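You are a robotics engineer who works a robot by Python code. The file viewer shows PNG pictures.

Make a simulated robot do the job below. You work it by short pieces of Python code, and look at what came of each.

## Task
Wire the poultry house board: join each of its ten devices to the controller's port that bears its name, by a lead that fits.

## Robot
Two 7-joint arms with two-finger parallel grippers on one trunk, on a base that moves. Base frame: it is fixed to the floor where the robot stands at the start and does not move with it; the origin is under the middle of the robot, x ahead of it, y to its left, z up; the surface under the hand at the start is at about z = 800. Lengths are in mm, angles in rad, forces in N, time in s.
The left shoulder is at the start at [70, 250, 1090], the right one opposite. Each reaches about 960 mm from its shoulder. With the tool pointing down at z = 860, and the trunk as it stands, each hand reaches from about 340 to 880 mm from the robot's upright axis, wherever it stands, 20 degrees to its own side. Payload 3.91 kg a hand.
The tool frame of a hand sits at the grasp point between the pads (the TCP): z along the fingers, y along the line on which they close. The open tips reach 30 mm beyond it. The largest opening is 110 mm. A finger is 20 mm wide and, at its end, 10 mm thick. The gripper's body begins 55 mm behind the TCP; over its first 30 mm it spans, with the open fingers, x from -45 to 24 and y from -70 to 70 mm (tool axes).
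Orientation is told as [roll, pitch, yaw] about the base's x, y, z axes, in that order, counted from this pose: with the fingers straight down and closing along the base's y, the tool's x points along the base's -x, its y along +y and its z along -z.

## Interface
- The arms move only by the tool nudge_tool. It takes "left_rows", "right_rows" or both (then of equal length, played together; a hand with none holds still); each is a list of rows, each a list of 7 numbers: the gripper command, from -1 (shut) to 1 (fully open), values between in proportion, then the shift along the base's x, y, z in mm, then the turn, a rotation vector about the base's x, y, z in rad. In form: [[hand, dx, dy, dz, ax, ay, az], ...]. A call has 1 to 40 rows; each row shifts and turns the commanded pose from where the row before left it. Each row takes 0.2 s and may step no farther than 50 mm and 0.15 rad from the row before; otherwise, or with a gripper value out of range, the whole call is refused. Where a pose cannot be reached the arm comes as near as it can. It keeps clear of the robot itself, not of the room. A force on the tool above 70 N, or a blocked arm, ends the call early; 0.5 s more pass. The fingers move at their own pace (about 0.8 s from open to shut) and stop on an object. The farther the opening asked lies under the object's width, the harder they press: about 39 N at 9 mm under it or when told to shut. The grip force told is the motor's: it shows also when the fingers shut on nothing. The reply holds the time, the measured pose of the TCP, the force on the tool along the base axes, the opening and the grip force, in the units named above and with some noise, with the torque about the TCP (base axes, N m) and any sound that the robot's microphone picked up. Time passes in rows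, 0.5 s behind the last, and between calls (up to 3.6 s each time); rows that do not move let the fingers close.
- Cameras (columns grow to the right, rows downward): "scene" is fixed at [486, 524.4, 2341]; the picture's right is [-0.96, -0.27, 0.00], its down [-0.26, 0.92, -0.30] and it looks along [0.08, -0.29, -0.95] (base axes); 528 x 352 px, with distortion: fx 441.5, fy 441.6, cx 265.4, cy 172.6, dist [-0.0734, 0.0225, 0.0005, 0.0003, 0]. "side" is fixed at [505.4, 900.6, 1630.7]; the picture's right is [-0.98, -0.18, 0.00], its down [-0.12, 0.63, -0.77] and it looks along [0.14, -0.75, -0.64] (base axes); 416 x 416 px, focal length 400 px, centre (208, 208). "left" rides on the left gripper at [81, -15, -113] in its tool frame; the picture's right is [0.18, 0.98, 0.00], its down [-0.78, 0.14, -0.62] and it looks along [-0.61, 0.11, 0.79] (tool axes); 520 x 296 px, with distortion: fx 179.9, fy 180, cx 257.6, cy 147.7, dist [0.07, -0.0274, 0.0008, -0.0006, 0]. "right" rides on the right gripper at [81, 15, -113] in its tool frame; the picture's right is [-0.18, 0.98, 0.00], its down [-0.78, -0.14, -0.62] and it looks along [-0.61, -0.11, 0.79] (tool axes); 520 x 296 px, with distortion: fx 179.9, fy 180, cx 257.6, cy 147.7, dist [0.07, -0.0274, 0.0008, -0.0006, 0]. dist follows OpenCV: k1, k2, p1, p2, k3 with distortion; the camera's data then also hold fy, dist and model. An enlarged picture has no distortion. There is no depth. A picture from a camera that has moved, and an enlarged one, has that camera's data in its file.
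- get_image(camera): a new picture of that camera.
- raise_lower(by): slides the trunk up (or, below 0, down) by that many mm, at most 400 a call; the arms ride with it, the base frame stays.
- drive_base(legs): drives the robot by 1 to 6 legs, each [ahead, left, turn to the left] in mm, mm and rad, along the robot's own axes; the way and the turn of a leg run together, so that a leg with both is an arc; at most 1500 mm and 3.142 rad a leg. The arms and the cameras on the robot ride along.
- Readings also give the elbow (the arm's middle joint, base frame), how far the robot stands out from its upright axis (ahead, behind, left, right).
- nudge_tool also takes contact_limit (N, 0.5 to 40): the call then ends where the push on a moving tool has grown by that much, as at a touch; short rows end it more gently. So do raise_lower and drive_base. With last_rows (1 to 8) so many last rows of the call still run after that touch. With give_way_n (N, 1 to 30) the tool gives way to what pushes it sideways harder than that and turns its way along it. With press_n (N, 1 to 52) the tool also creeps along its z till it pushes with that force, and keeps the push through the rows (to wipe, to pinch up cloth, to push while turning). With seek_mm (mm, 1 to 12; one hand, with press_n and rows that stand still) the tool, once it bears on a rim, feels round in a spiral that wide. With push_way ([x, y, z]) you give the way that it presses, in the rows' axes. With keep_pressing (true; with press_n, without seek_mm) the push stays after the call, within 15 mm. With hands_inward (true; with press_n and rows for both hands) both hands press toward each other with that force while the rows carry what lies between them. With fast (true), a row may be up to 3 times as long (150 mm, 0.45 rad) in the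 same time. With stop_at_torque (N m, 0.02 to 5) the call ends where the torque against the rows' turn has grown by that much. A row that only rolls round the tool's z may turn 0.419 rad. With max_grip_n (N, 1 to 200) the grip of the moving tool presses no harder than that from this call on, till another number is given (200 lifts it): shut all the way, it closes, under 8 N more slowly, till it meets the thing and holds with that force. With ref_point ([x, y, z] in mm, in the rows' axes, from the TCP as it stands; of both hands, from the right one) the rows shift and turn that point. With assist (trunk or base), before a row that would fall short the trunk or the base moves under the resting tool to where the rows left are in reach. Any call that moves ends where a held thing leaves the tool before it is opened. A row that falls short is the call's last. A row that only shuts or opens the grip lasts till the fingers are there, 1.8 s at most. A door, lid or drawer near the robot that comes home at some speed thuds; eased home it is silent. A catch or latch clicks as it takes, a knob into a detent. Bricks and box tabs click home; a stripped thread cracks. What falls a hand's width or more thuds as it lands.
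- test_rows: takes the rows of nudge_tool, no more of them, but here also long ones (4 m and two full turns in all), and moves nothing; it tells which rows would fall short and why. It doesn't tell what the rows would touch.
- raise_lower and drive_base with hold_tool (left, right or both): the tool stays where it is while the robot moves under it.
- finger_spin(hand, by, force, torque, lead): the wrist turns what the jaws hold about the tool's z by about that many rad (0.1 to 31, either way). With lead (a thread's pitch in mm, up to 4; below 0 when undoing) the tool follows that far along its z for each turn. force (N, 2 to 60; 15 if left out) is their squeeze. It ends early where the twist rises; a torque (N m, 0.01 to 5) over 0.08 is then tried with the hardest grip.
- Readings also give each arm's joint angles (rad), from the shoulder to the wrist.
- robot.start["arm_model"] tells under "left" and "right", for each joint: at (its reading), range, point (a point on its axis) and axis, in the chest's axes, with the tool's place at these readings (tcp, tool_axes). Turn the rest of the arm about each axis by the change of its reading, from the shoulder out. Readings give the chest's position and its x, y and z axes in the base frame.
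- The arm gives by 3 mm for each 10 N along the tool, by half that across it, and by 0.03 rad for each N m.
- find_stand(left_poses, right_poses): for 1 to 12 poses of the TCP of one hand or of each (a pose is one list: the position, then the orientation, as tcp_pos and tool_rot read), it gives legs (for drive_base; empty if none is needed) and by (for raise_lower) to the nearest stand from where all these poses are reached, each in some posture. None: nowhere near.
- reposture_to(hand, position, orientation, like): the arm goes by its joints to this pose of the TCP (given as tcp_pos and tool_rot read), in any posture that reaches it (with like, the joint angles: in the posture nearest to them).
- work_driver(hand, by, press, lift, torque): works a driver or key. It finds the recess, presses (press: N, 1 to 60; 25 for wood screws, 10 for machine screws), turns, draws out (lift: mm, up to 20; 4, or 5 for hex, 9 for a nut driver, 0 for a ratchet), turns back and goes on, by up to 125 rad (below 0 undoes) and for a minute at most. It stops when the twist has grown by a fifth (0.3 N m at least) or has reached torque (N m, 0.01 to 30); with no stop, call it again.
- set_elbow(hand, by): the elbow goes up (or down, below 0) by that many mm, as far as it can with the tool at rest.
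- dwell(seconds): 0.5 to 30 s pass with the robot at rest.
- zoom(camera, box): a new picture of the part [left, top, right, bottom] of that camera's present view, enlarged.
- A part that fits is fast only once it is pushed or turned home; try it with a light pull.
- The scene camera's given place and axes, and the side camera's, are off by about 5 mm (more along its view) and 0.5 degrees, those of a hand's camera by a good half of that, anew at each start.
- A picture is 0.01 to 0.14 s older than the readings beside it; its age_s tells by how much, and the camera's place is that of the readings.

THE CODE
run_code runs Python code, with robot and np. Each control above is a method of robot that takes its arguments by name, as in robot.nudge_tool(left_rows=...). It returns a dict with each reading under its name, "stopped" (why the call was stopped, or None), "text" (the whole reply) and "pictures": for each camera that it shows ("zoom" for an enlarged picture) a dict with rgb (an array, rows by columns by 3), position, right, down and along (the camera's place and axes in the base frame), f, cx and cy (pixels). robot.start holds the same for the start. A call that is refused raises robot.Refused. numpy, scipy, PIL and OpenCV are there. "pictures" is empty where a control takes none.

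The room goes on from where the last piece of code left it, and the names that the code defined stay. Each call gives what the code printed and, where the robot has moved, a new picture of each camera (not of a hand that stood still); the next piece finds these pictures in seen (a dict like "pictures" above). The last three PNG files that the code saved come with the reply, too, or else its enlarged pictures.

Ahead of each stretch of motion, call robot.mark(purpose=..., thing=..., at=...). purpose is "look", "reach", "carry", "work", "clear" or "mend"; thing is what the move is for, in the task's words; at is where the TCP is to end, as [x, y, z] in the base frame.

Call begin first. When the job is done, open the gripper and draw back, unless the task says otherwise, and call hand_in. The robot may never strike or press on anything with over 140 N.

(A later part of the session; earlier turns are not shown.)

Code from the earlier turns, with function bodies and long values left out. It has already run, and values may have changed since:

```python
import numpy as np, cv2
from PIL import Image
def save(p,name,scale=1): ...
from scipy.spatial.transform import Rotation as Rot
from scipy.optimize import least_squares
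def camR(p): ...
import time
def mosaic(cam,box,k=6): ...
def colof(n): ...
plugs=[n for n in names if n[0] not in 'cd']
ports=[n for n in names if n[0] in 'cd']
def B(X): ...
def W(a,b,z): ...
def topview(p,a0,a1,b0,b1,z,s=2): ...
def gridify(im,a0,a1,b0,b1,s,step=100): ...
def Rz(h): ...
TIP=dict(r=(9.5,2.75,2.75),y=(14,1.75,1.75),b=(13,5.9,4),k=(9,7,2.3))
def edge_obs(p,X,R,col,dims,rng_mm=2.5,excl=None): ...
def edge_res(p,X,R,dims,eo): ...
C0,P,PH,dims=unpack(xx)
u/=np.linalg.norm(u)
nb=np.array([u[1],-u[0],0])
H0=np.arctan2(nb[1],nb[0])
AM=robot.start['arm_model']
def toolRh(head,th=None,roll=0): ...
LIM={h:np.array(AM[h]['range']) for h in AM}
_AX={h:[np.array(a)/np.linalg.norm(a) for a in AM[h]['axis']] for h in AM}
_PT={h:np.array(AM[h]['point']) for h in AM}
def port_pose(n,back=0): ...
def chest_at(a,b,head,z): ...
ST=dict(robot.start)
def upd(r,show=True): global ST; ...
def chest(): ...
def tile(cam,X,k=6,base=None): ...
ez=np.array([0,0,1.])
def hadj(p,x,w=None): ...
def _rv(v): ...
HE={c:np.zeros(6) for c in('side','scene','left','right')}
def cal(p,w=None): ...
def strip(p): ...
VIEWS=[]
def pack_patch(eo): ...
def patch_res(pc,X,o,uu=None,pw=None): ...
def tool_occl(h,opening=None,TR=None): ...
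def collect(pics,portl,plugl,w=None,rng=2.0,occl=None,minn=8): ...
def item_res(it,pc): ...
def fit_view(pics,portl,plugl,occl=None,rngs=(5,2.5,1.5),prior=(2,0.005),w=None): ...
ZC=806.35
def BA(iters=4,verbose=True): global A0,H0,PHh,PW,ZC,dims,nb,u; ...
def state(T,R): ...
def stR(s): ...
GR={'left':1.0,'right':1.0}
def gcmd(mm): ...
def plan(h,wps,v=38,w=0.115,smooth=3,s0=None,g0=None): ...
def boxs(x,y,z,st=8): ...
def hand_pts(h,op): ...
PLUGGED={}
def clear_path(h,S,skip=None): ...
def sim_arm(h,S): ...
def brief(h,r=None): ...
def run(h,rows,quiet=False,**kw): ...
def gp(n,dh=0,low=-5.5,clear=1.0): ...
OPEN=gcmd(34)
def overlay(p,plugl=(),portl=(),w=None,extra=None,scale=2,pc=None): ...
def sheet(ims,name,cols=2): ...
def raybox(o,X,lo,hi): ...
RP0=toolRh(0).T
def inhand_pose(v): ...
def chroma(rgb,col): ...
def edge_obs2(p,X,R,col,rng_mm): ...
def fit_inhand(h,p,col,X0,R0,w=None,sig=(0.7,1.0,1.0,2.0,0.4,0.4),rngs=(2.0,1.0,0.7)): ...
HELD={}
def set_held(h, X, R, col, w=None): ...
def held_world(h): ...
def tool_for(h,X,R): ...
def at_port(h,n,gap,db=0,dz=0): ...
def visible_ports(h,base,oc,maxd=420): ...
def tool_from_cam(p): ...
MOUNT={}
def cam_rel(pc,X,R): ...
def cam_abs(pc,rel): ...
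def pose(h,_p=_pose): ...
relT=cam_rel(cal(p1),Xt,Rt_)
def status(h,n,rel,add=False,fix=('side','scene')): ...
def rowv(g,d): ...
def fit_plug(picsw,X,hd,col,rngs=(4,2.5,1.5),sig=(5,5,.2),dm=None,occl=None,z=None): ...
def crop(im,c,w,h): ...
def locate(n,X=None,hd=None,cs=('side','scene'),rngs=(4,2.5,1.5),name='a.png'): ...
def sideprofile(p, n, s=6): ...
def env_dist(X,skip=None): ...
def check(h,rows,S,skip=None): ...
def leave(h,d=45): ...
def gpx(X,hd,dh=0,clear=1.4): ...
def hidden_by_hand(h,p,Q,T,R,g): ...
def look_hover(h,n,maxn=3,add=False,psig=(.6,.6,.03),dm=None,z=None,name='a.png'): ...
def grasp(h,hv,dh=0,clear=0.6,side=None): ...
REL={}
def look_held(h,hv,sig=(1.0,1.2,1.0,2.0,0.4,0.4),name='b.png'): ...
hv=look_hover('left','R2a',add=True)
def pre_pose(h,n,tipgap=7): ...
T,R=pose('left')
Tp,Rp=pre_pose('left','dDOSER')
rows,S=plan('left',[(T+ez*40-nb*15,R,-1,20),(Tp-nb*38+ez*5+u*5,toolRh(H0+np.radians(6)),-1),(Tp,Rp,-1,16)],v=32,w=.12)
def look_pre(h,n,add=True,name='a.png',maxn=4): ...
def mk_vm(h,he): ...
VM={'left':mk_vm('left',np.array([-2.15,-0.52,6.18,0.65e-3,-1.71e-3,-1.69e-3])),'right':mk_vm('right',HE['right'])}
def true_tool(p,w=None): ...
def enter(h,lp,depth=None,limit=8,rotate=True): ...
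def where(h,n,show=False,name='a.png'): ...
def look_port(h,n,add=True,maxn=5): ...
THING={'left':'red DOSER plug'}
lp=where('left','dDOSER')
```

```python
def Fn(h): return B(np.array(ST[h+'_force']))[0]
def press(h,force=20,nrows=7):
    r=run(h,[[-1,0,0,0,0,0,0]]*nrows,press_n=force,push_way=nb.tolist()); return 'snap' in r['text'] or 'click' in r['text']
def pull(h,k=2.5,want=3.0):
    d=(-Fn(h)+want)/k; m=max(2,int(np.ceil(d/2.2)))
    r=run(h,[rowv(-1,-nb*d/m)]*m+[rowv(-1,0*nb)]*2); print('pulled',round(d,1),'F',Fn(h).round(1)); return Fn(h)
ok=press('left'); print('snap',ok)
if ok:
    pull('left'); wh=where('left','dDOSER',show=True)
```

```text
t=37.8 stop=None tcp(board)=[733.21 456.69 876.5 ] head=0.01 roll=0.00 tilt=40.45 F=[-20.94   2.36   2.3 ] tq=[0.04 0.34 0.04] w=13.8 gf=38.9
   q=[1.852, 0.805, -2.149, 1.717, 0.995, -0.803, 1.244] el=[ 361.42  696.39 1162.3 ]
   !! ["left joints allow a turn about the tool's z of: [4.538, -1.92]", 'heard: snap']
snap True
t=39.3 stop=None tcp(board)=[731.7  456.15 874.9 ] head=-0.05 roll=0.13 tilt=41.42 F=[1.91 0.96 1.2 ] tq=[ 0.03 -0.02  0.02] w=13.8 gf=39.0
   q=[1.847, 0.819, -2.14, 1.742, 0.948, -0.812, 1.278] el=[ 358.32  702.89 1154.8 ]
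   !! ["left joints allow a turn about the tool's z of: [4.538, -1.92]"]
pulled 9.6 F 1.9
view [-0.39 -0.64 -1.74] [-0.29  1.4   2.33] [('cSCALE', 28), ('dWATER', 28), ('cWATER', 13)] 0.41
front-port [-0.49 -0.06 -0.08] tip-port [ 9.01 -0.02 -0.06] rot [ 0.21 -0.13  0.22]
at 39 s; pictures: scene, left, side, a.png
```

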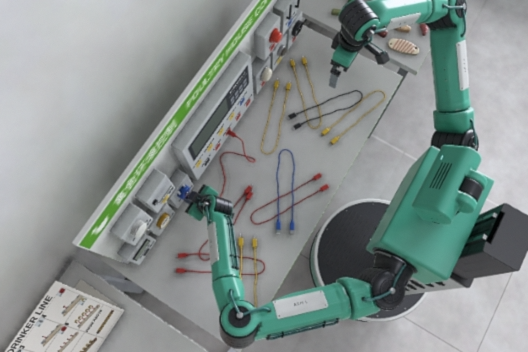

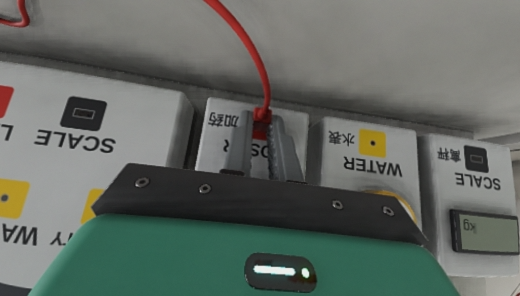

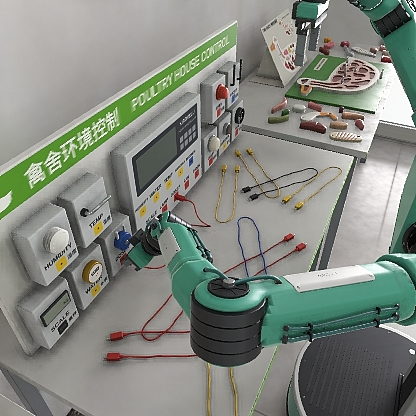

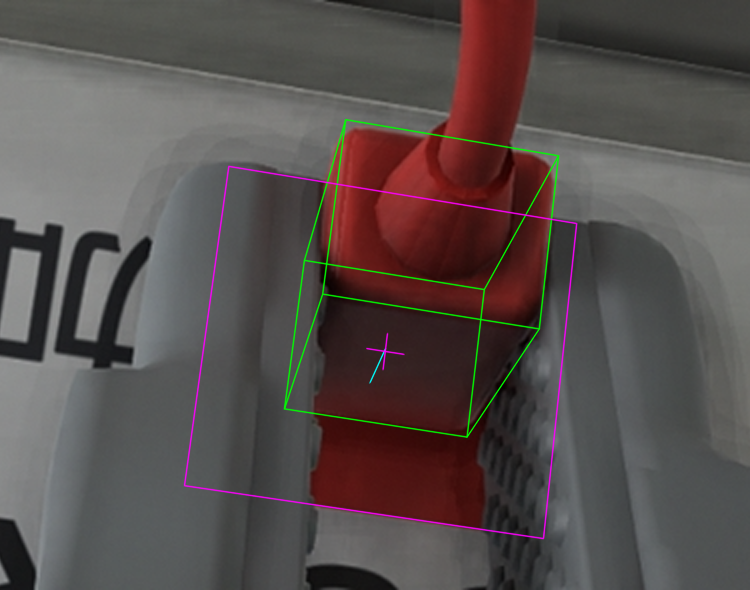

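```python
PLUGGED['dDOSER']='R2a'
def rodv(a,t):
    K=np.array([[0,-a[2],a[1]],[a[2],0,-a[0]],[-a[1],a[0],0]]); t=np.asarray(t)[...,None,None]
    return np.eye(3)+np.sin(t)*K+(1-np.cos(t))*(K@K)
def ang_about(a,v,w):
    v=v-(v@a)[...,None]*a; w=w-(w@a)[...,None]*a; return np.arctan2(np.cross(v,w)@a,(v*w).sum(-1))
def dav(R,a1,a2,a3,sg):
    Ra3=R@a3; t2=np.arctan2(a1@np.cross(a2,a3),a1@a3)+sg*np.arccos(np.clip(Ra3@a1,-1,1)); R2=rodv(a2,t2)
    t1=ang_about(a1,R2@a3,Ra3); t3=-ang_about(a3,np.swapaxes(R2,-1,-2)@a1,np.swapaxes(R,-1,-2)@a1)
    return np.stack([t1,t2,t3],-1)
_Q4=np.linspace(0.0349,2.5133,400); _D4={}
for h in AM:
    Sx,E,Wr=_PT[h][1],_PT[h][3],_PT[h][5]; _D4[h]=np.linalg.norm(rodv(_AX[h][3],_Q4-AM[h]['at'][3])@(Wr-E)+E-Sx,axis=1)
PSI=np.linspace(-np.pi,np.pi,72,endpoint=False)
def ik_all(h,T,R,ch,fam):
    """all swivels; fam=-1: J6<0"""
    cp,cR=ch; T=cR.T@(T-cp); R=cR.T@R; m=AM[h]; at=np.array(m['at']); ax=_AX[h]; Sx,E,W0=_PT[h][1],_PT[h][3],_PT[h][5]
    Rt0=np.array(m['tool_axes']).T; Rd=R@Rt0.T; Wr=T+Rd@(W0-np.array(m['tcp'])); d=np.linalg.norm(Wr-Sx)
    D=_D4[h]; i0=D.argmax()
    if d>D[i0] or d<D[-1]: return None
    q4=np.interp(-d,-D[i0:],_Q4[i0:]); R4=rodv(ax[3],q4-at[3]); v=R4@(W0-E)+E-Sx; v/=np.linalg.norm(v); t=(Wr-Sx)/d
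    c=np.cross(v,t); Rs=rodv(t,PSI)@rodv(c/np.linalg.norm(c),np.arctan2(np.linalg.norm(c),v@t))
    el=(Rs@(E-Sx)+Sx)@cR.T+cp; Rw=np.swapaxes(Rs@R4,-1,-2)@Rd; mid=LIM[h].mean(1); wrap=lambda q,c:(q-c+np.pi)%(2*np.pi)-np.pi+c
    qs=[wrap(dav(Rs,*ax[:3],s)+at[:3],mid[:3]) for s in(1,-1)]; qs=np.where((abs(qs[0][:,1:2])<np.pi/2),qs[0],qs[1])
    qw=[wrap(dav(Rw,*ax[4:],s)+at[4:],0) for s in(1,-1)]; qw=np.where(qw[0][:,1:2]*fam>0,qw[0],qw[1])
    return np.c_[qs,np.full(len(PSI),q4),qw],el
def marg(h,T,R,ch,fam=-1,zmin=1000,full=False):
    o=ik_all(h,T,R,ch,fam)
    if o is None: return (-1,None,None) if full else -1
    q,el=o; mg=np.minimum(q-LIM[h][:,0],LIM[h][:,1]-q); mg[:,3]=min(q[0,3]-0.35,LIM[h][3,1]-q[0,3]); mg[:,1]+=.1
    m=np.minimum(mg.min(1),(el[:,2]-zmin)/300+.3); m[el[:,2]<zmin-30]=-1; i=m.argmax()
    return (m[i],q[i],el[i]) if full else m[i]
print(marg('left',*pose('left'),chest(),full=True),ST['left_joint angles'])
TG={n:(gpx(P[n],PH[n]) if n in plugs else port_pose(n)) for n in plugs+ports}
def search(h,lst,fam=-1,top=4,A=(-40,0,40,80),Bs=range(-350,601,50),Hs=range(-50,51,10),Z=(1090,)):
    out=[]
    for a in A:
        for b in Bs:
            for hd in Hs:
                for z in Z:
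                    ch=chest_at(a,b,H0+np.radians(hd),z); m=9
                    for n in lst:
                        m=min(m,marg(h,*TG[n],ch,fam))
                        if m<0: break
                    out.append((round(float(m),2),a,b,hd,z))
    out.sort(reverse=True); return out[:top]
t0=time.time()
print(search('left',['dFAN','dSCALE','Y4a','Y4b','Ka','Kb','R1b','R3b','R4b','Y1b','Y2a','Y3b','dHUM']),time.time()-t0)
print(search('left',['dFAN','R1b','R3b','R4b','R4a','Y2a','Y3b','dTEMP']))
print(search('left',['dSCALE','Ka','Kb']))
print(search('left',['dTEMP','Y4a','Y4b']))
print(search('left',['dMODEM','Ba','Bb']))
print(search('right',['dSCALE','Ka','Kb']))
print(search('right',['dWATER','Y4a','Y4b','Ba','Bb','dMODEM']))
```

```text
(np.float64(0.6558145396972432), array([ 1.65,  0.87, -1.87,  1.73,  0.91, -0.92,  1.16]), array([ 535.34,  588.32, 1106.74])) [1.847, 0.819, -2.14, 1.742, 0.948, -0.812, 1.278]
[(0.09, 40, -100, -20, 1090), (0.08, 80, -100, -10, 1090), (0.08, 80, -150, -10, 1090), (0.08, 40, -150, -20, 1090)] 1.279038906097412
[(0.42, 0, -200, 0, 1090), (0.41, 80, -250, 0, 1090), (0.41, 0, -150, 0, 1090), (0.41, -40, -150, -10, 1090)]
[(0.37, -40, 50, -10, 1090), (0.36, 0, 0, 0, 1090), (0.36, -40, 0, 0, 1090), (0.35, 0, -50, 0, 1090)]
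[(0.33, 80, 150, -50, 1090), (0.31, 80, 100, -50, 1090), (0.3, 80, 100, -40, 1090), (0.29, 80, 50, -40, 1090)]
[(0.64, -40, -350, -20, 1090), (0.63, 0, -350, -20, 1090), (0.62, 0, -350, -10, 1090), (0.62, -40, -300, -20, 1090)]
[(0.51, -40, 550, 10, 1090), (0.5, 40, 600, 0, 1090), (0.5, -40, 500, 10, 1090), (0.48, 80, 600, 0, 1090)]
[(0.33, 0, 400, 0, 1090), (0.32, 40, 500, -10, 1090), (0.31, 0, 450, 0, 1090), (0.31, -40, 450, 0, 1090)]
at 39 s; pictures: none, as the robot has not moved
```

```python
TG['Y2a']=gpx(P['Y2a'],PH['Y2a'],12)
stands=[(10,170,0),(0,0,0),(0,-80,0),(20,-80,-10),(0,-150,0),(20,-150,-10),(0,-200,0),(0,-300,-10),(10,400,0)]
print(' '*8,*[str(s).ljust(15) for s in stands])
for n in ['R1a','R1b','R3a','R3b','R4a','R4b','Y1a','Y1b','Y2a','Y2b','Y3a','Y3b','Y4a','Y4b','Ka','Kb','Ba','Bb','dSCALE','dHUM','dWATER','dTEMP','cHUM','cSCALE','cWATER','cSIREN','cMODEM','dLAMP','dSIREN','dAMM','dMODEM','dFAN']:
    s=n.ljust(9)
    for a,b,hd in stands:
        ch=chest_at(a,b,H0+np.radians(hd),1090); f=lambda m:'  -  ' if m<0 else f'{m:.2f} '
        s+=f(marg('left',*TG[n],ch))+f(marg('right',*TG[n],ch))+'     |'
    print(s)
ps=mosaic('scene',[130,40,400,340],3); ext=(300,800,-420,820)
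Image.fromarray(gridify(topview(cal(ps),*ext,803,1.2),*ext,1.2)).save('a.png')
```

```text
(10, 170, 0)    (0, 0, 0)       (0, -80, 0)     (20, -80, -10)  (0, -150, 0)    (20, -150, -10) (0, -200, 0)    (0, -300, -10)  (10, 400, 0)   
R1a      0.60   -       |0.58   -       |0.59   -       |0.63   -       |0.60   -       |0.62   -       |0.55   -       |  -    -       |0.57 0.42      |
R1b      0.59   -       |0.55   -       |0.62   -       |0.64   -       |0.58   -       |0.61   -       |0.42   -       |  -    -       |0.54 0.31      |
R3a      0.62   -       |0.55   -       |0.53   -       |0.54   -       |0.48   -       |0.51   -       |0.49   -       |0.22   -       |0.61 0.36      |
R3b      0.58   -       |0.56   -       |0.52   -       |0.54   -       |0.49   -       |0.52   -       |0.50   -       |0.35   -       |0.60 0.18      |
R4a      0.49 0.33      |0.43 0.13      |0.46   -       |0.29   -       |0.52   -       |0.37   -       |0.58   -       |0.39   -       |0.47 0.19      |
R4b      0.35 0.40      |0.31 0.09      |0.35   -       |0.20   -       |0.43   -       |0.29   -       |0.50   -       |0.46   -       |0.51 0.30      |
Y1a      0.42   -       |0.58   -       |0.56   -       |0.30   -       |0.52   -       |0.35   -       |0.50   -       |0.20   -       |0.31 0.24      |
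Y1b      0.28   -       |0.37   -       |0.36   -       |0.31   -       |0.37   -       |0.37   -       |0.46   -       |0.37   -       |0.20 0.18      |
Y2a      0.30 0.50      |0.61 0.46      |0.61 0.41      |0.60 0.23      |0.62 0.26      |0.58   -       |0.61 0.06      |0.62   -       |  -  0.60      |
Y2b      0.33 0.43      |0.60 0.42      |0.60 0.38      |0.63 0.24      |0.59 0.26      |0.61 0.07      |0.61 0.14      |0.57   -       |  -  0.57      |
Y3a        -  0.61      |0.43 0.56      |0.60 0.54      |0.61 0.54      |0.62 0.51      |0.61 0.43      |0.62 0.49      |0.58   -       |  -  0.59      |
Y3b        -  0.58      |0.39 0.52      |0.57 0.51      |0.62 0.53      |0.60 0.51      |0.62 0.50      |0.60 0.49      |0.60 0.16      |  -  0.59      |
Y4a        -  0.30      |0.09 0.33      |0.09 0.40      |  -  0.48      |0.05 0.51      |  -  0.58      |0.06 0.60      |0.11 0.32      |  -  0.50      |
Y4b        -  0.17      |0.02 0.21      |0.05 0.30      |0.05 0.38      |  -  0.42      |0.04 0.49      |  -  0.52      |0.03 0.28      |  -  0.33      |
Ka         -  0.57      |0.36 0.60      |0.41 0.60      |0.33 0.62      |0.41 0.60      |0.35 0.55      |0.42 0.61      |0.35 0.20      |  -  0.58      |
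Kb       0.07 0.50      |0.36 0.58      |0.35 0.63      |0.22 0.63      |0.38 0.63      |0.25 0.52      |0.39 0.59      |0.32 0.17      |  -  0.54      |
Ba       0.22 0.60      |  -  0.21      |0.01   -       |0.15   -       |0.15   -       |0.28   -       |0.23   -       |0.56   -       |0.26 0.53      |
Bb       0.32 0.61      |0.06 0.29      |  -  0.07      |0.11   -       |0.10   -       |0.25   -       |0.18   -       |0.53   -       |0.30 0.38      |
dSCALE   0.61   -       |0.61   -       |0.17   -       |0.48   -       |  -    -       |  -    -       |  -    -       |  -    -       |0.65   -       |
dHUM     0.74   -       |0.75   -       |0.46   -       |0.69   -       |  -    -       |0.33   -       |  -    -       |  -    -       |0.83 0.14      |
dWATER   0.63   -       |0.61   -       |0.65   -       |0.69   -       |0.46   -       |0.65   -       |0.13   -       |  -    -       |0.65 0.35      |
dTEMP    0.78   -       |0.77   -       |0.77   -       |0.67   -       |0.67   -       |0.75   -       |0.46   -       |  -    -       |0.79 0.49      |
cHUM     0.77 0.33      |0.73   -       |0.73   -       |0.66   -       |0.68   -       |0.59   -       |0.69   -       |0.76   -       |0.66 0.78      |
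cSCALE   0.68 0.42      |0.64   -       |0.65   -       |0.61   -       |0.66   -       |0.61   -       |0.62   -       |0.72   -       |0.57 0.71      |
cWATER   0.75 0.51      |0.73   -       |0.72   -       |0.65   -       |0.73   -       |0.66   -       |0.68   -       |0.65   -       |0.49 0.75      |
cSIREN   0.46 0.70      |0.70 0.64      |0.68 0.47      |0.67 0.24      |0.66 0.27      |0.64 0.03      |0.69 0.11      |0.65   -       |  -  0.63      |
cMODEM   0.55 0.77      |0.76 0.59      |0.77 0.38      |0.64 0.15      |0.75 0.17      |0.62   -       |0.72   -       |0.68   -       |  -  0.72      |
dLAMP    0.15 0.65      |0.60 0.67      |0.67 0.68      |0.68 0.51      |0.67 0.55      |0.68 0.34      |0.65 0.43      |0.65   -       |  -  0.63      |
dSIREN     -  0.83      |0.46 0.79      |0.65 0.78      |0.68 0.64      |0.78 0.70      |0.68 0.48      |0.79 0.58      |0.73 0.04      |  -  0.78      |
dAMM       -  0.62      |0.31 0.64      |0.52 0.67      |0.69 0.69      |0.67 0.68      |0.69 0.59      |0.67 0.68      |0.64 0.22      |  -  0.62      |
dMODEM     -  0.80      |0.08 0.83      |0.35 0.80      |0.61 0.83      |0.53 0.79      |0.70 0.75      |0.65 0.78      |0.70 0.38      |  -  0.75      |
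dFAN       -  0.63      |  -  0.65      |0.20 0.66      |0.49 0.65      |0.41 0.65      |0.65 0.68      |0.53 0.67      |0.67 0.50      |  -  0.62      |
at 39 s; pictures: a.png
```

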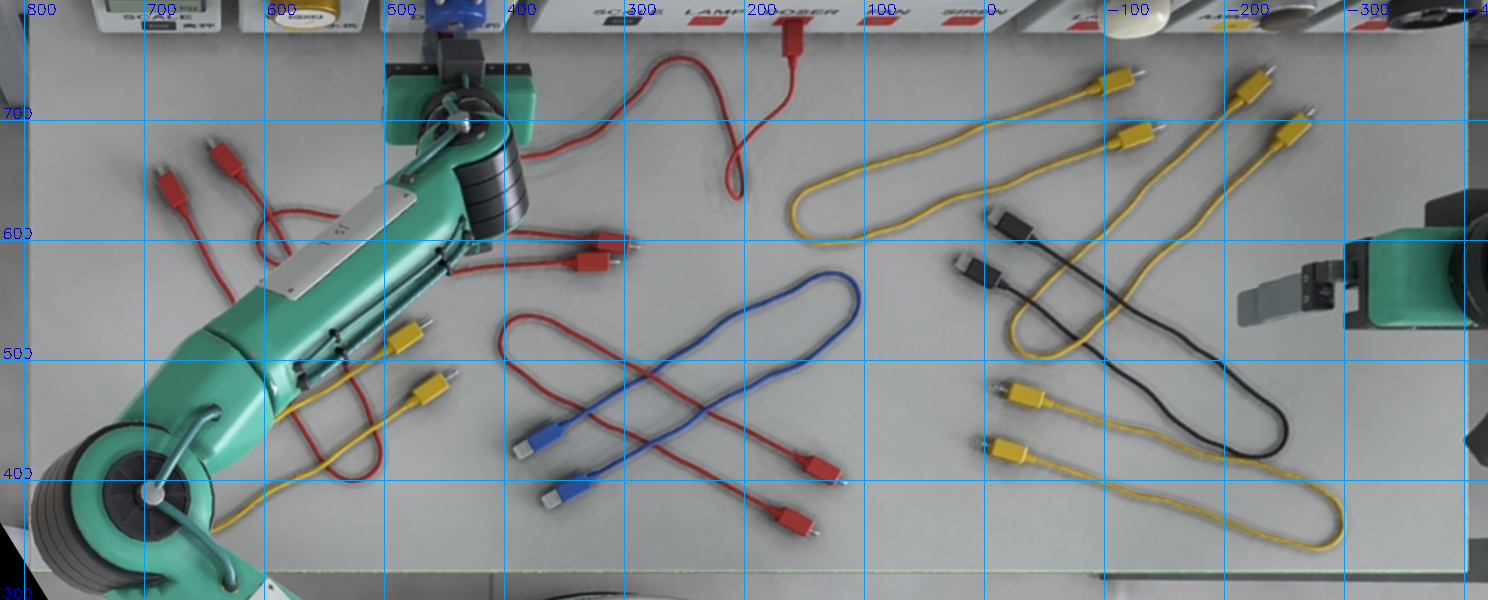

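```python
for st_ in [(10,-70,-6),(10,-80,-7),(20,-70,-6)]:
    ch=chest_at(st_[0],st_[1],H0+np.radians(st_[2]),1090)
    print(st_,{n:round(float(marg('left',*TG[n],ch)),2) for n in['Ka','Kb','dSCALE','dFAN','dHUM','R4a','R4b','Y1a','Y1b']})
a=tile('scene',W(590,320,806),6); b=tile('side',W(590,320,806),6)
sheet([overlay(a,scale=1.5),overlay(b,scale=1.3)],'a.png')
save(robot.get_image(camera='scene')['pictures']['scene'],'b.png',2)
```

```text
(10, -70, -6) {'Ka': 0.38, 'Kb': 0.27, 'dSCALE': 0.43, 'dFAN': 0.35, 'dHUM': 0.65, 'R4a': 0.35, 'R4b': 0.25, 'Y1a': 0.3, 'Y1b': 0.24}
(10, -80, -7) {'Ka': 0.37, 'Kb': 0.27, 'dSCALE': 0.39, 'dFAN': 0.4, 'dHUM': 0.62, 'R4a': 0.35, 'R4b': 0.25, 'Y1a': 0.28, 'Y1b': 0.27}
(20, -70, -6) {'Ka': 0.37, 'Kb': 0.25, 'dSCALE': 0.48, 'dFAN': 0.36, 'dHUM': 0.69, 'R4a': 0.32, 'R4b': 0.23, 'Y1a': 0.29, 'Y1b': 0.25}
at 39 s; pictures: a.png, b.png
```

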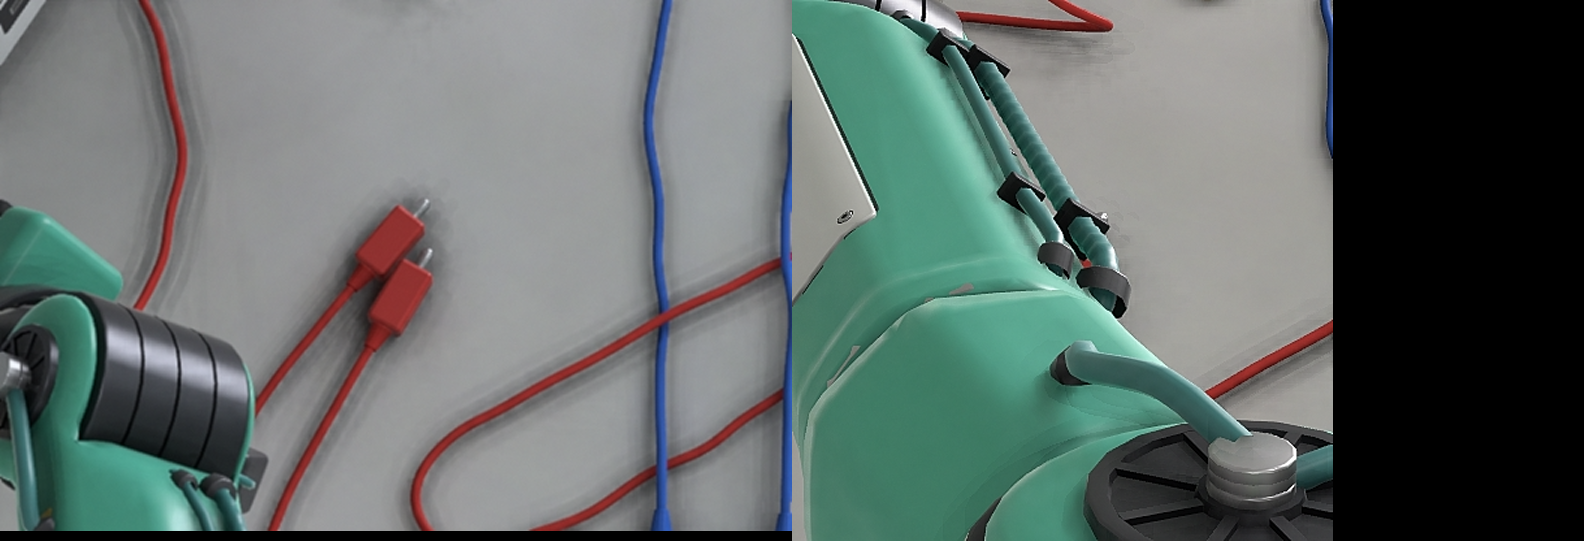

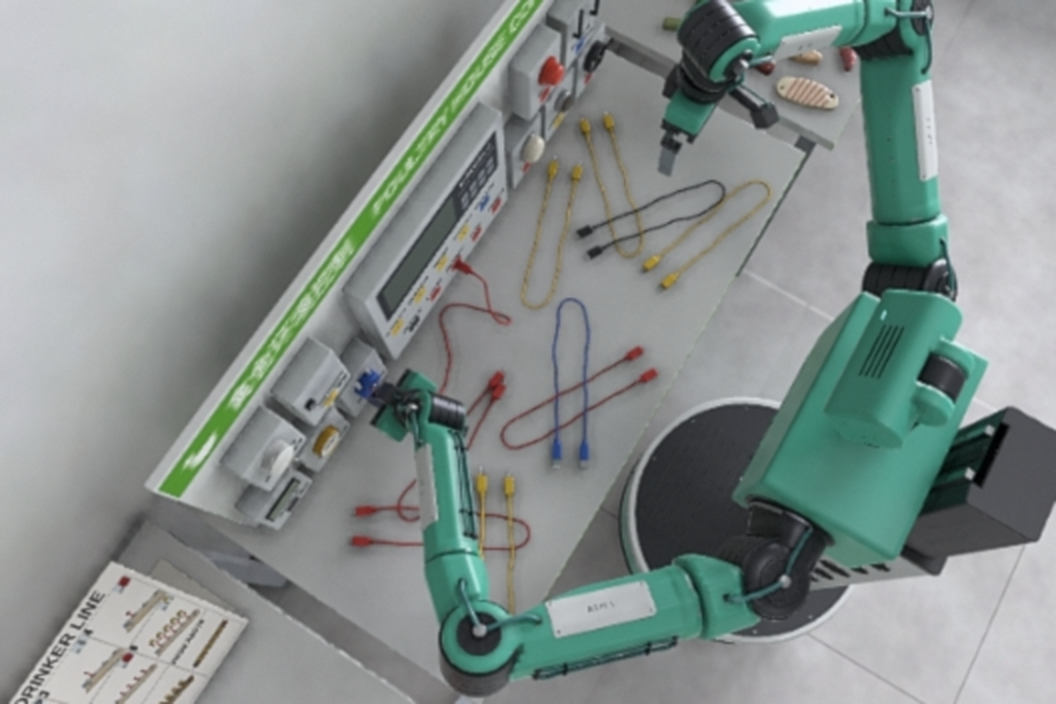

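```python
def release(h,thing):
    robot.mark(purpose='clear',thing=thing,at=leave(h)[0].tolist()); return run(h,[rowv(OPEN,0*nb)],quiet=True)
def drive_to(a,b,hd):
    x0,y0,h0=ST['robot x, y, heading']; h0=np.arctan2(ST['chest axes'][0][1],ST['chest axes'][0][0])
    d=Rz(-h0)@(W(a,b,0)-[x0,y0,0]); th=H0+np.radians(hd)-h0
    V=np.array([[np.sin(th),-(1-np.cos(th))],[1-np.cos(th),np.sin(th)]])/th if abs(th)>1e-4 else np.eye(2)
    leg=np.linalg.solve(V,d[:2]); r=upd(robot.drive_base(legs=[[float(leg[0]),float(leg[1]),float(th)]]))
    print('base',B(np.array([*ST['robot x, y, heading'][:2],0])),np.degrees(ST['robot x, y, heading'][2]-H0),r['stopped']); return r
rows,S=plan('left',[leave('left'),(W(600,400,960),toolRh(H0+np.radians(25)),OPEN)],g0=OPEN)
check('left',rows,S,'dDOSER')
release('left','red plug in the DOSER device port')
r=run('left',rows)
robot.mark(purpose='reach',thing='black lead for the scale, first plug',at=TG['Ka'][0].tolist())
r=drive_to(10,-75,-6.5); brief('left',r)
X1,h1=locate('Ka')
T,R=gpx(P['Ka'],PH['Ka']); rows,S=plan('left',[(T+ez*70,R,OPEN),(T+ez*45,R,OPEN,20)]); check('left',rows,S)
```

```text
9 rows; every row is in reach | f_table=46.0@0 f_face=5.6@0 f_knob=12.1@0 b_face=24.0@0 b_knob=14.0@0 | {'q': array([ 2.01,  0.75, -2.05,  2.11,  1.06, -1.42,  1.86]), 'margin': np.float64(0.4), 'elbow_min': 1157, 'err': np.float64(0.0), 'elbow': array([ 361.,  679., 1212.])}
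t=42.4 stop=None tcp(board)=[599.44 399.91 962.9 ] head=25.00 roll=-0.13 tilt=39.65 F=[0.22 0.69 1.3 ] tq=[ 0.06 -0.03  0.02] w=33.7 gf=0.2
   q=[2.018, 0.759, -2.044, 2.122, 1.072, -1.421, 1.857] el=[ 356.18  681.91 1214.1 ]
   !! ["left joints allow a turn about the tool's z of: [5.061, -1.222]"]
base [  9.07 -74.25   0.  ] -6.176361639563238 None
t=44.5 stop=None tcp(board)=[620.29  92.79 961.6 ] head=18.87 roll=-0.13 tilt=39.59 F=[0.41 0.01 0.3 ] tq=[0.01 0.01 0.01] w=33.7 gf=0.1
   q=[2.016, 0.759, -2.044, 2.121, 1.072, -1.421, 1.855] el=[ 407.16  396.77 1214.3 ]
Ka at [608.97 -19.93 805.78] 62.8 moved [-0.78  2.6   0.  ] 5.4 [14, 0] 0.57
10 rows; every row is in reach | f_table=46.4@10 | {'q': array([ 1.77,  0.25, -1.99,  1.73,  1.32, -1.77,  2.57]), 'margin': np.float64(0.23), 'elbow_min': 1159, 'err': np.float64(0.0), 'elbow': array([ 501.,  202., 1159.])}
at 45 s; pictures: scene, right, left, side, a.png
```

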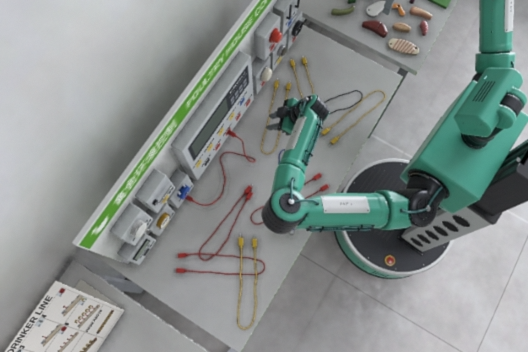

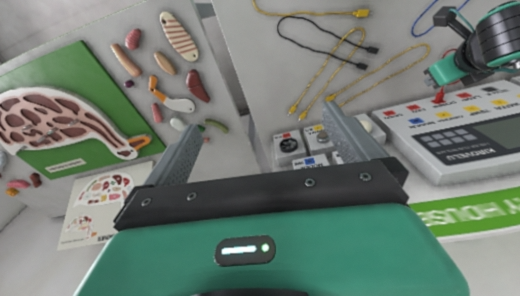

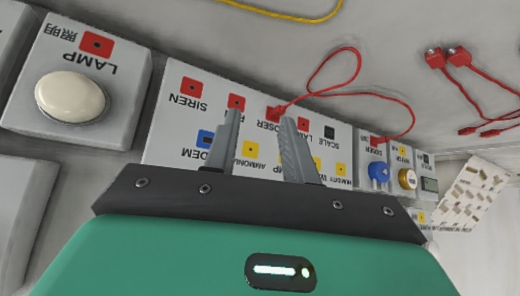

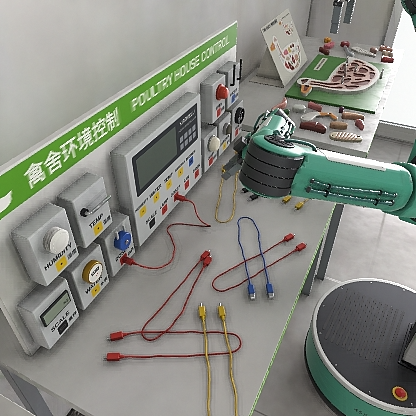

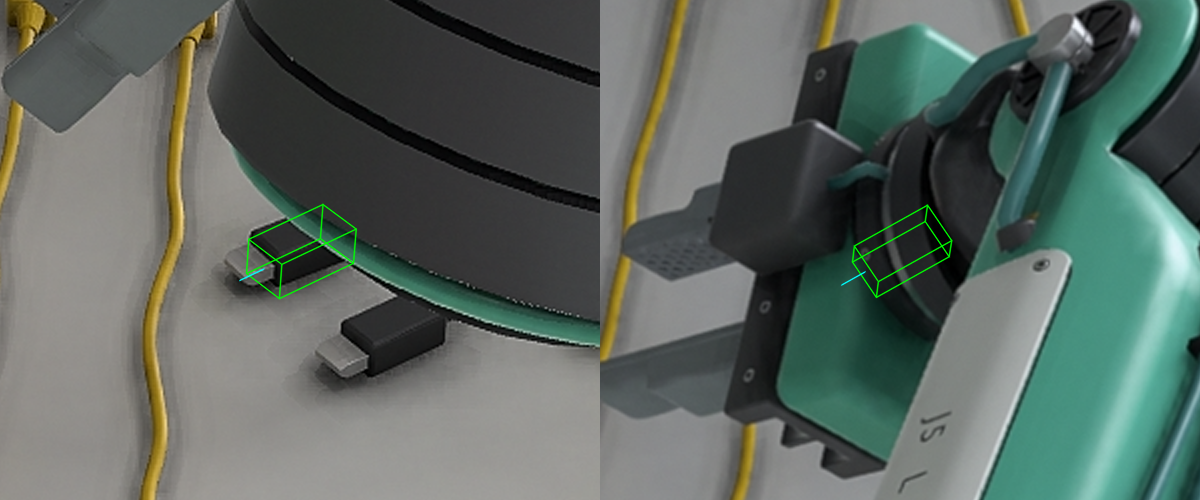

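```python
DIM={}
for col,ns in dict(k=['Ka','Kb'],b=['Ba','Bb'],y=['Y1a','Y1b','Y4a','Y4b'],r=['R4a','R4b','R1a','R1b']).items():
    its=[(cal(it[0],v['w']),it) for v in VIEWS for it in v['items'] if it[2] in ns]
    f=lambda d:np.concatenate([edge_res(pc,P[it[2]]+ez*d[3],Rz(PH[it[2]]),d[:3],it[3]) for pc,it in its])
    s=least_squares(f,np.r_[dims,0],loss='soft_l1'); print(col,s.x)
robot.mark(purpose='reach',thing='black lead for the scale, first plug',at=T.tolist())
r=run('left',rows)
hv=look_hover('left','Ka',add=True)
```

```text
k [27.31 14.86 12.52 -0.12]
b [27.42 14.4  12.04  0.13]
y [27.53 14.5  11.96  0.05]
r [27.43 14.28 12.07  0.04]
t=47.1 stop=None tcp(board)=[601.05 -37.65 875.6 ] head=57.17 roll=0.04 tilt=40.28 F=[ 0.95 -0.77 -0.1 ] tq=[-0.01 -0.01 -0.03] w=33.7 gf=0.0
   q=[1.768, 0.244, -1.981, 1.737, 1.323, -1.777, 2.569] el=[ 499.48  206.78 1160.  ]
   !! ["left joints allow a turn about the tool's z of: [5.585, -0.524]"]
hover Ka w [ 0.1  -0.49  0.51] [-0.07  2.2  -0.24] [('dLAMP', 28), ('cSIREN', 24)] 21 rms 0.8 plug moved [-1.38 -2.27  0.  ] 1.6 true-read [ 1.36 -0.67 -0.38]
at 47 s; pictures: scene, left, side, a.png
```

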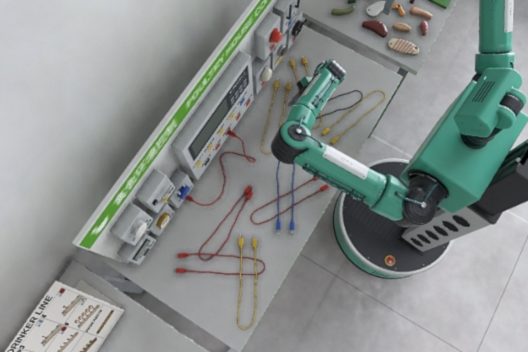

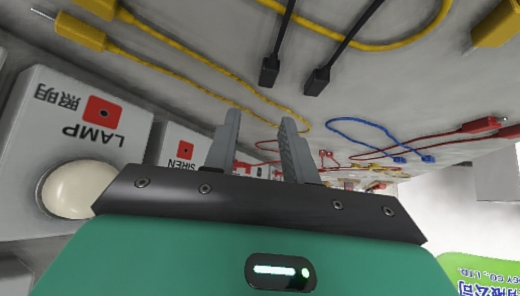

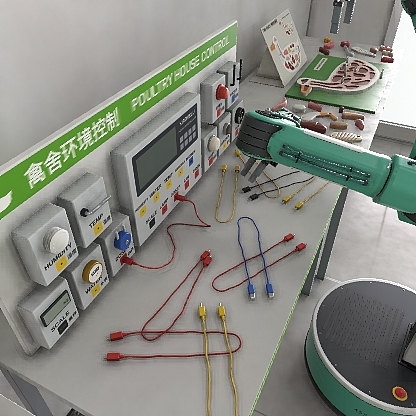

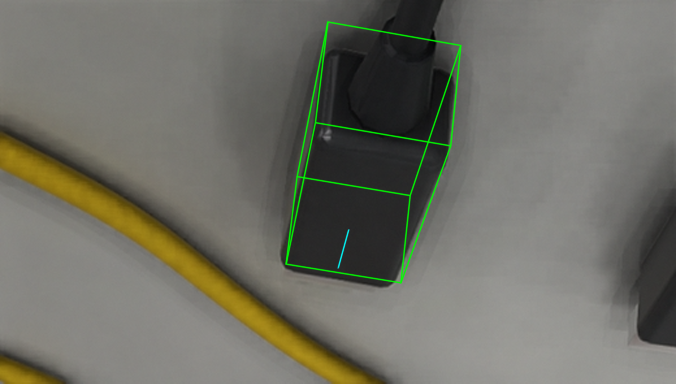

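```python
VIEWS.pop()
def chroma(rgb,col):
    f=rgb.astype(np.float32); r,g,b=f[...,0],f[...,1],f[...,2]; s=f.sum(-1)+30
    return {'r':(r-(g+b)/2)/s/0.36,'y':((r+g)/2-b)/s/0.33,'b':(b-(r+g)/2)/s/0.26,'k':-np.log(f.mean(-1)+10)*1.2}[col]
def look_hover(h,n,maxn=3,add=False,psig=(.6,.6,.03),dm=None,z=None,name='a.png',rngs=(4,2.2,1.2)):
    dm=dims if dm is None else dm; z=ZC if z is None else z
    base=robot.get_image(camera=h)['pictures'][h]; T,R=pose(h); g=ST[h+'_grip_width']/2; col=colof(n)
    oc=lambda p,Q:hidden_by_hand(h,p,Q,T,R,g)
    vp=[m for m in visible_ports(h,base,oc,400) if np.linalg.norm(P[m]-base['position'])>110][:maxn]
    pp=tile(h,P[n],6,base); pics=[tile(h,P[m],6,base) for m in vp]
    v0=np.r_[np.zeros(6),P[n][:2],PH[n]]; v=v0.copy(); sg=np.r_[1.2,1.2,1.2,.002,.002,.002,psig]
    XR=lambda v:(np.array([v[6],v[7],z]),Rz(v[8]))
    for rg in rngs:
        items=collect(pics,vp,[],v[:6],rg,oc)
        eo=edge_obs2(cal(pp,v[:6]),*XR(v),col,min(rg,2.5)) if col=='k' else edge_obs(cal(pp,v[:6]),*XR(v),col,dm,rg)
        f=lambda v:np.concatenate([item_res(it,cal(it[0],v[:6]))/1.5 for it in items]+[edge_res(cal(pp,v[:6]),*XR(v),dm,eo)/1.5,(v-v0)/sg])
        s=least_squares(f,v,loss='soft_l1',x_scale=sg); v=s.x
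    w=v[:6]; X,Rp=XR(v); Tt,Rt=true_tool(pp,w)
    print('hover',n,'w',w[:3],w[3:]*1e3,[(i[2],len(i[3]['k'])) for i in items],len(eo),'rms',np.sqrt(np.mean(s.fun**2)).round(2),'plug moved',B(X-P[n]),np.degrees(v[8]-PH[n]).round(1),'true-read',B(Tt-T))
    if add: VIEWS.append(dict(cam=h,items=items+[(strip(pp),'plug',n,eo)],w=w))
    im=overlay(pp,extra=[(X,Rp,col)],w=w,scale=1.5)
    for e in eo: cv2.circle(im,tuple(((e[4]+.5)*1.5-.5).round().astype(int).tolist()),1,(255,255,255),-1)
    Image.fromarray(im[:,130:650]).save(name)
    return dict(X=X,hd=v[8],T=Tt,R=Rt,w=w,n=n,z=z)
hv=look_hover('left','Ka')
```

```text
hover Ka w [-0.01 -0.58  1.6 ] [ 0.57  6.44 -0.3 ] [('dLAMP', 28), ('cSIREN', 20)] 89 rms 1.02 plug moved [-0.07  0.91  0.  ] 0.1 true-read [ 1.14 -0.8   0.4 ]
at 47 s; pictures: a.png
```

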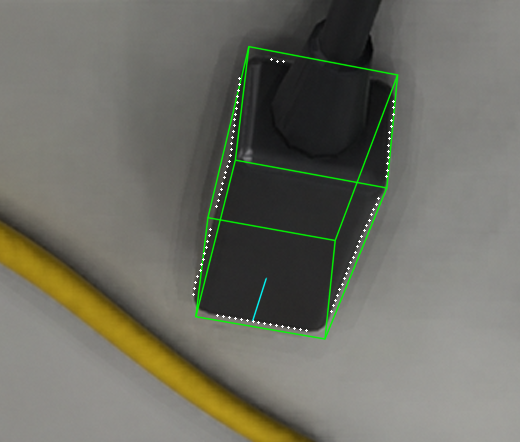

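```python
D0=dims.copy(); DIM={c:D0.copy() for c in 'ryb'}; DIM['k']=np.array([D0[0],15.3,D0[2]])
def use(col):
    global dims
    dims=DIM[col].copy()
use('k'); hv=look_hover('left','Ka')
r=grasp('left',hv)
ph=look_held('left',hv,sig=(.8,1.2,1.0,1.0,.4,.4))
```

```text
hover Ka w [ 0.04 -0.46  3.55] [ 1.28 14.28 -1.14] [('dLAMP', 28), ('cSIREN', 17)] 91 rms 1.91 plug moved [0.08 2.53 0.  ] 1.3 true-read [ 1.01 -0.77  1.76]
{'f_table': (0.6, 6), 'b_table': (22.3, 6)}
t=49.0 stop=None tcp(board)=[599.91 -34.75 829.3 ] head=58.80 roll=-0.26 tilt=40.68 F=[-2.09  2.21  6.1 ] tq=[0.15 0.07 0.05] w=13.9 gf=38.6
   q=[1.693, 0.227, -2.025, 1.707, 1.269, -1.745, 2.627] el=[ 505.87  198.93 1130.1 ]
   !! ["left joints allow a turn about the tool's z of: [5.585, -0.524]"]
inhand n 30 rms 1.44 v [-0.46  0.32  1.21 -1.98  2.09 -0.21] tool [ 1.43  0.24 28.18] rot vs nominal [ 0.06 -1.31  2.12]
held: rel [  2.95 -24.37 155.13] tool [ 3.24  0.33 30.49] rot [-0.49 -1.9   2.1 ] tilt 40.08
at 49 s; pictures: scene, left, side, a.png, b.png
```

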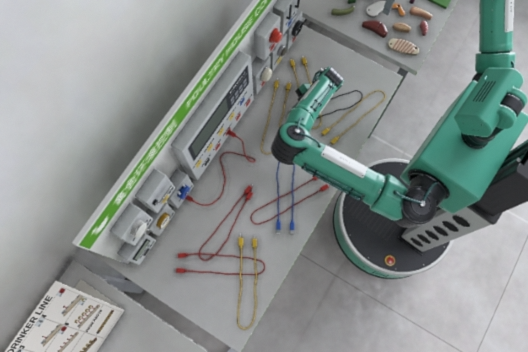

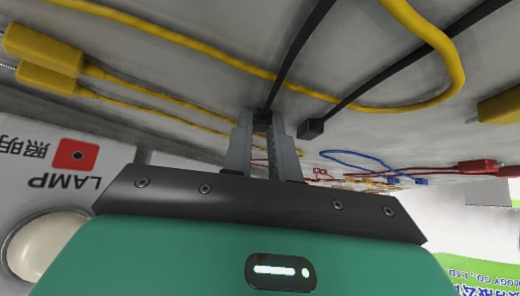

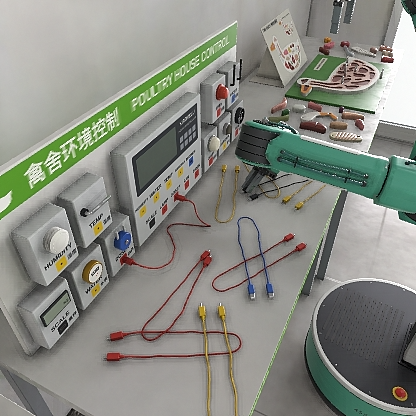

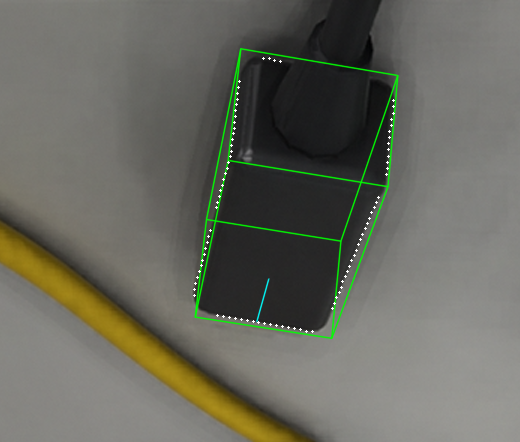

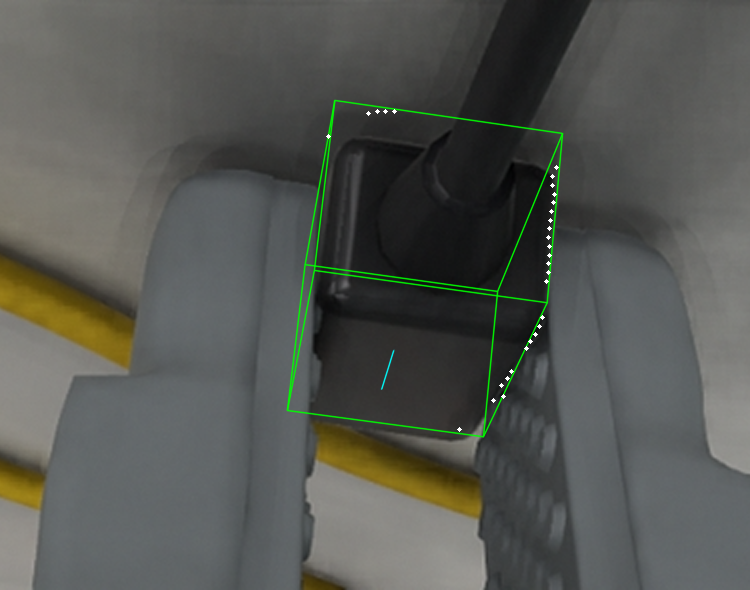

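```python
DIM['k']=D0.copy(); use('k')
NOM={'left':relT}
def look_held(h,col,sig=(1.5,.4,1.0,1.0,0.3,0.3),name='b.png',rngs=(1.8,1.0,0.7),start=None):
    base=robot.get_image(camera=h)['pictures'][h]; T,R=true_tool(base)
    X0=T+R@(np.array([1.3,0,29.4]) if start is None else start); R0=R@RP0
    p=tile(h,X0,6,base)
    X,Rp,im=fit_inhand(h,p,col,X0,R0,None,sig=sig,rngs=rngs); Image.fromarray(im[:,200:850]).save(name)
    pc=cal(p); REL[h]=cam_rel(pc,X,Rp); HELD[h]=dict(x=R.T@(X-T),R=R.T@Rp,col=col)
    q=RP0.T@(HELD[h]['x']-[0,0,30])
    print('held: rel',REL[h][0],'plug centre from fingertip centre (fwd,side,up)',q,'rot',np.degrees(Rot.from_matrix(RP0.T@HELD[h]['R']).as_rotvec()),'tilt',-np.degrees(state(T,R)[5]).round(2),'z-ZC',(X[2]-ZC).round(2)); return p
ph=look_held('left','k')
print('nominal',RP0.T@(np.array([1.3,0,29.4])-[0,0,30]))
```

```text
Traceback (most recent call last):
  File "code53", line 12, in <module>
    ph=look_held('left','k')
  File "code53", line 5, in look_held
    base=robot.get_image(camera=h)['pictures'][h]; T,R=true_tool(base)
                                                       ~~~~~~~~~^^^^^^
  File "code44", line 7, in true_tool
    pc=cal(p,w); Rm,tm=VM[p['cam']]; Rt=camR(pc)@Rm.T; return pc['position']-Rt@tm,Rt
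  File "code19", line 42, in cal
    def cal(p,w=None): return hadj(p,HE[p['cam']],w)
                                        ~^^^^^^^
KeyError: 'cam'
at 49 s; pictures: none, as the robot has not moved
```

```python
def pic(c):
    p=dict(robot.get_image(camera=c)['pictures'][c]); p['cam']=c; return p
def look_held(h,col,sig=(1.5,.4,1.0,1.0,0.3,0.3),name='b.png',rngs=(1.8,1.0,0.7),start=None):
    base=pic(h); T,R=true_tool(base)
    X0=T+R@(np.array([1.3,0,29.4]) if start is None else start); R0=R@RP0
    p=tile(h,X0,6,base)
    X,Rp,im=fit_inhand(h,p,col,X0,R0,None,sig=sig,rngs=rngs); Image.fromarray(im[:,200:850]).save(name)
    pc=cal(p); REL[h]=cam_rel(pc,X,Rp); HELD[h]=dict(x=R.T@(X-T),R=R.T@Rp,col=col)
    q=RP0.T@(HELD[h]['x']-[0,0,30])
    print('held: rel',REL[h][0],'plug centre from fingertip centre (fwd,side,up)',q,'rot',np.degrees(Rot.from_matrix(RP0.T@HELD[h]['R']).as_rotvec()),'tilt',-np.degrees(state(T,R)[5]).round(2),'z-ZC',(X[2]-ZC).round(2)); return p
ph=look_held('left','k')
print('nominal',RP0.T@(np.array([1.3,0,29.4])-[0,0,30]))
Image.fromarray((255*(overlay(ph)/255.)**0.55).astype(np.uint8)[:,200:850]).save('c.png')
```

```text
inhand n 43 rms 0.68 v [-1.74  0.2  -0.18  1.25  0.14 -0.21] tool [ 1.84  0.06 28.41] rot vs nominal [-0.28  1.3   0.24]
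held: rel [  2.73 -22.74 153.77] plug centre from fingertip centre (fwd,side,up) [-3.13  0.2  -0.55] rot [-0.21  1.25  0.14] tilt 40.63 z-ZC 0.78
nominal [-1.38  0.   -0.38]
at 49 s; pictures: b.png, c.png
```

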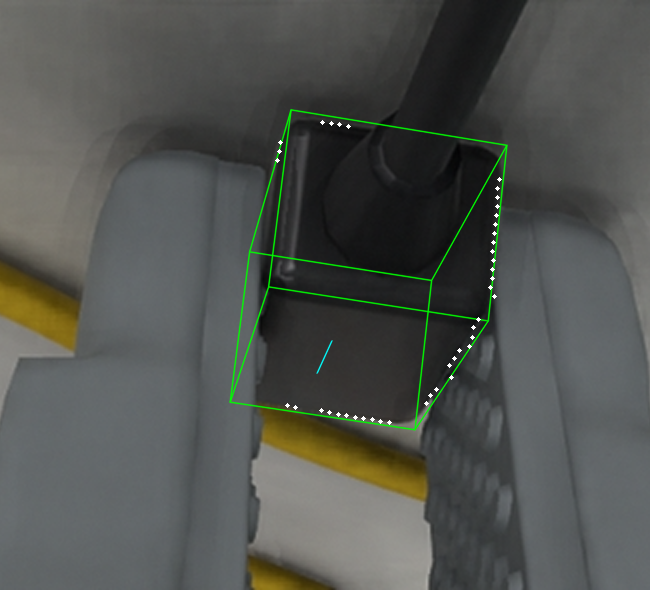

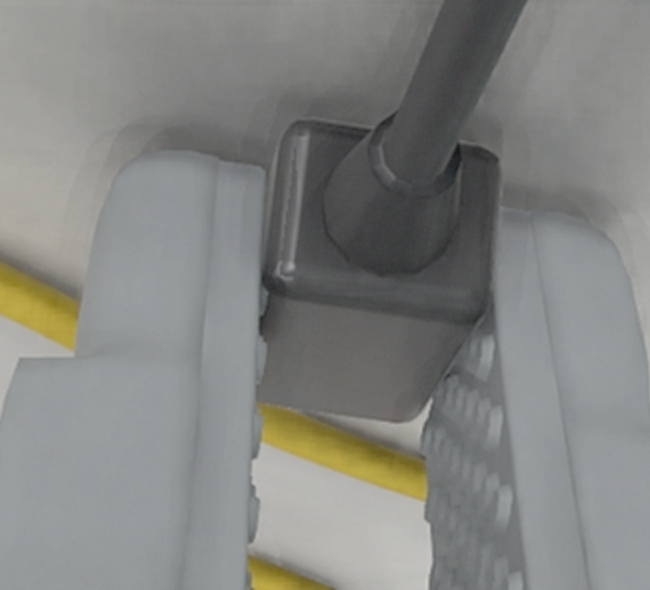

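```python
def true_state(h):
    return state(*true_tool(pic(h)))
def carry(h,n,vias,thing,v=34,w=.12,go=True,tipgap=7):
    Tp,Rp=pre_pose(h,n,tipgap)
    wps=[(a[0],a[1],-1,*a[2:]) for a in vias]+[(Tp-nb*28+ez*4,Rp,-1),(Tp,Rp,-1,14)]
    rows,S=plan(h,wps,v=v,w=w,s0=true_state(h)); c=check(h,rows,S)
    THING[h]=thing
    if go:
        robot.mark(purpose='carry',thing=thing,at=at_port(h,n,0)[0].tolist()); return run(h,rows)
def hR(d): return toolRh(H0+np.radians(d))
def look_pre(h,n,name='a.png',maxn=4):
    pics,vp,w=look_port(h,n,add=False,maxn=maxn); col=colof(n); pc=cal(pics[0],w); X,R=cam_abs(pc,REL[h])
    Xf,Rf,im=fit_inhand(h,pics[0],col,X,R,w,sig=(.2,.5,.5,.5,.2,.2),rngs=(1.0,.7))
    tp=X+R[:,0]*(dims[0]/2+TIP[col][0]); tf=Xf+Rf[:,0]*(dims[0]/2+TIP[col][0])
    print('tip-port',B(tp-P[n]),'refit',B(tf-P[n]),'rot',np.degrees(Rot.from_matrix(Rz(H0).T@R).as_rotvec()))
    Image.fromarray(overlay(pics[0],portl=[n],extra=[(X,R,col)],w=w,scale=2)[:,200:850]).save(name)
    T,Rt=true_tool(pics[0],w); return dict(X=X,R=R,tip=tp,T=T,Rt=Rt,n=n,w=w)
T,R=pose('left')
r=carry('left','cSCALE',[(T+ez*80+nb*5,R,22),(W(660,220,925),hR(10))],'black lead to the controller SCALE port')
lp=look_pre('left','cSCALE')
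```

```text
19 rows; every row is in reach | f_table=0.8@0 f_face=19.0@19 f_plugged=52.2@12 b_table=22.3@0 b_face=37.3@19 | {'q': array([ 1.98,  1.18, -2.25,  1.8 ,  1.03, -0.75,  1.01]), 'margin': np.float64(0.21), 'elbow_min': 1129, 'err': np.float64(0.0), 'elbow': array([ 302.,  512., 1146.])}
t=53.3 stop=None tcp(board)=[717.57 315.42 883.8 ] head=-0.20 roll=-0.04 tilt=41.14 F=[ 0.4 -0.3  0.8] tq=[-0.    0.01  0.04] w=13.9 gf=39.0
   q=[1.908, 1.215, -2.145, 1.81, 1.014, -0.784, 0.986] el=[ 296.19  515.64 1129.4 ]
   !! ["left joints allow a turn about the tool's z of: [4.014, -2.094]"]
view [-0.05 -1.08 -0.06] [ 1.03  2.09 -1.11] [('cLAMP', 28), ('cAMM', 28), ('cFAN', 26), ('dWATER', 28)] 0.28
inhand n 40 rms 1.24 v [-0.08  0.07  0.21 -1.34  0.19 -0.08] tool [ 2.13 -0.46 28.37] rot vs nominal [-0.31 -0.09  0.41]
tip-port [-7.28  0.12 -3.72] refit [-7.36  0.27 -2.98] rot [-0.28  0.11  0.02]
at 54 s; pictures: scene, left, side, a.png
```

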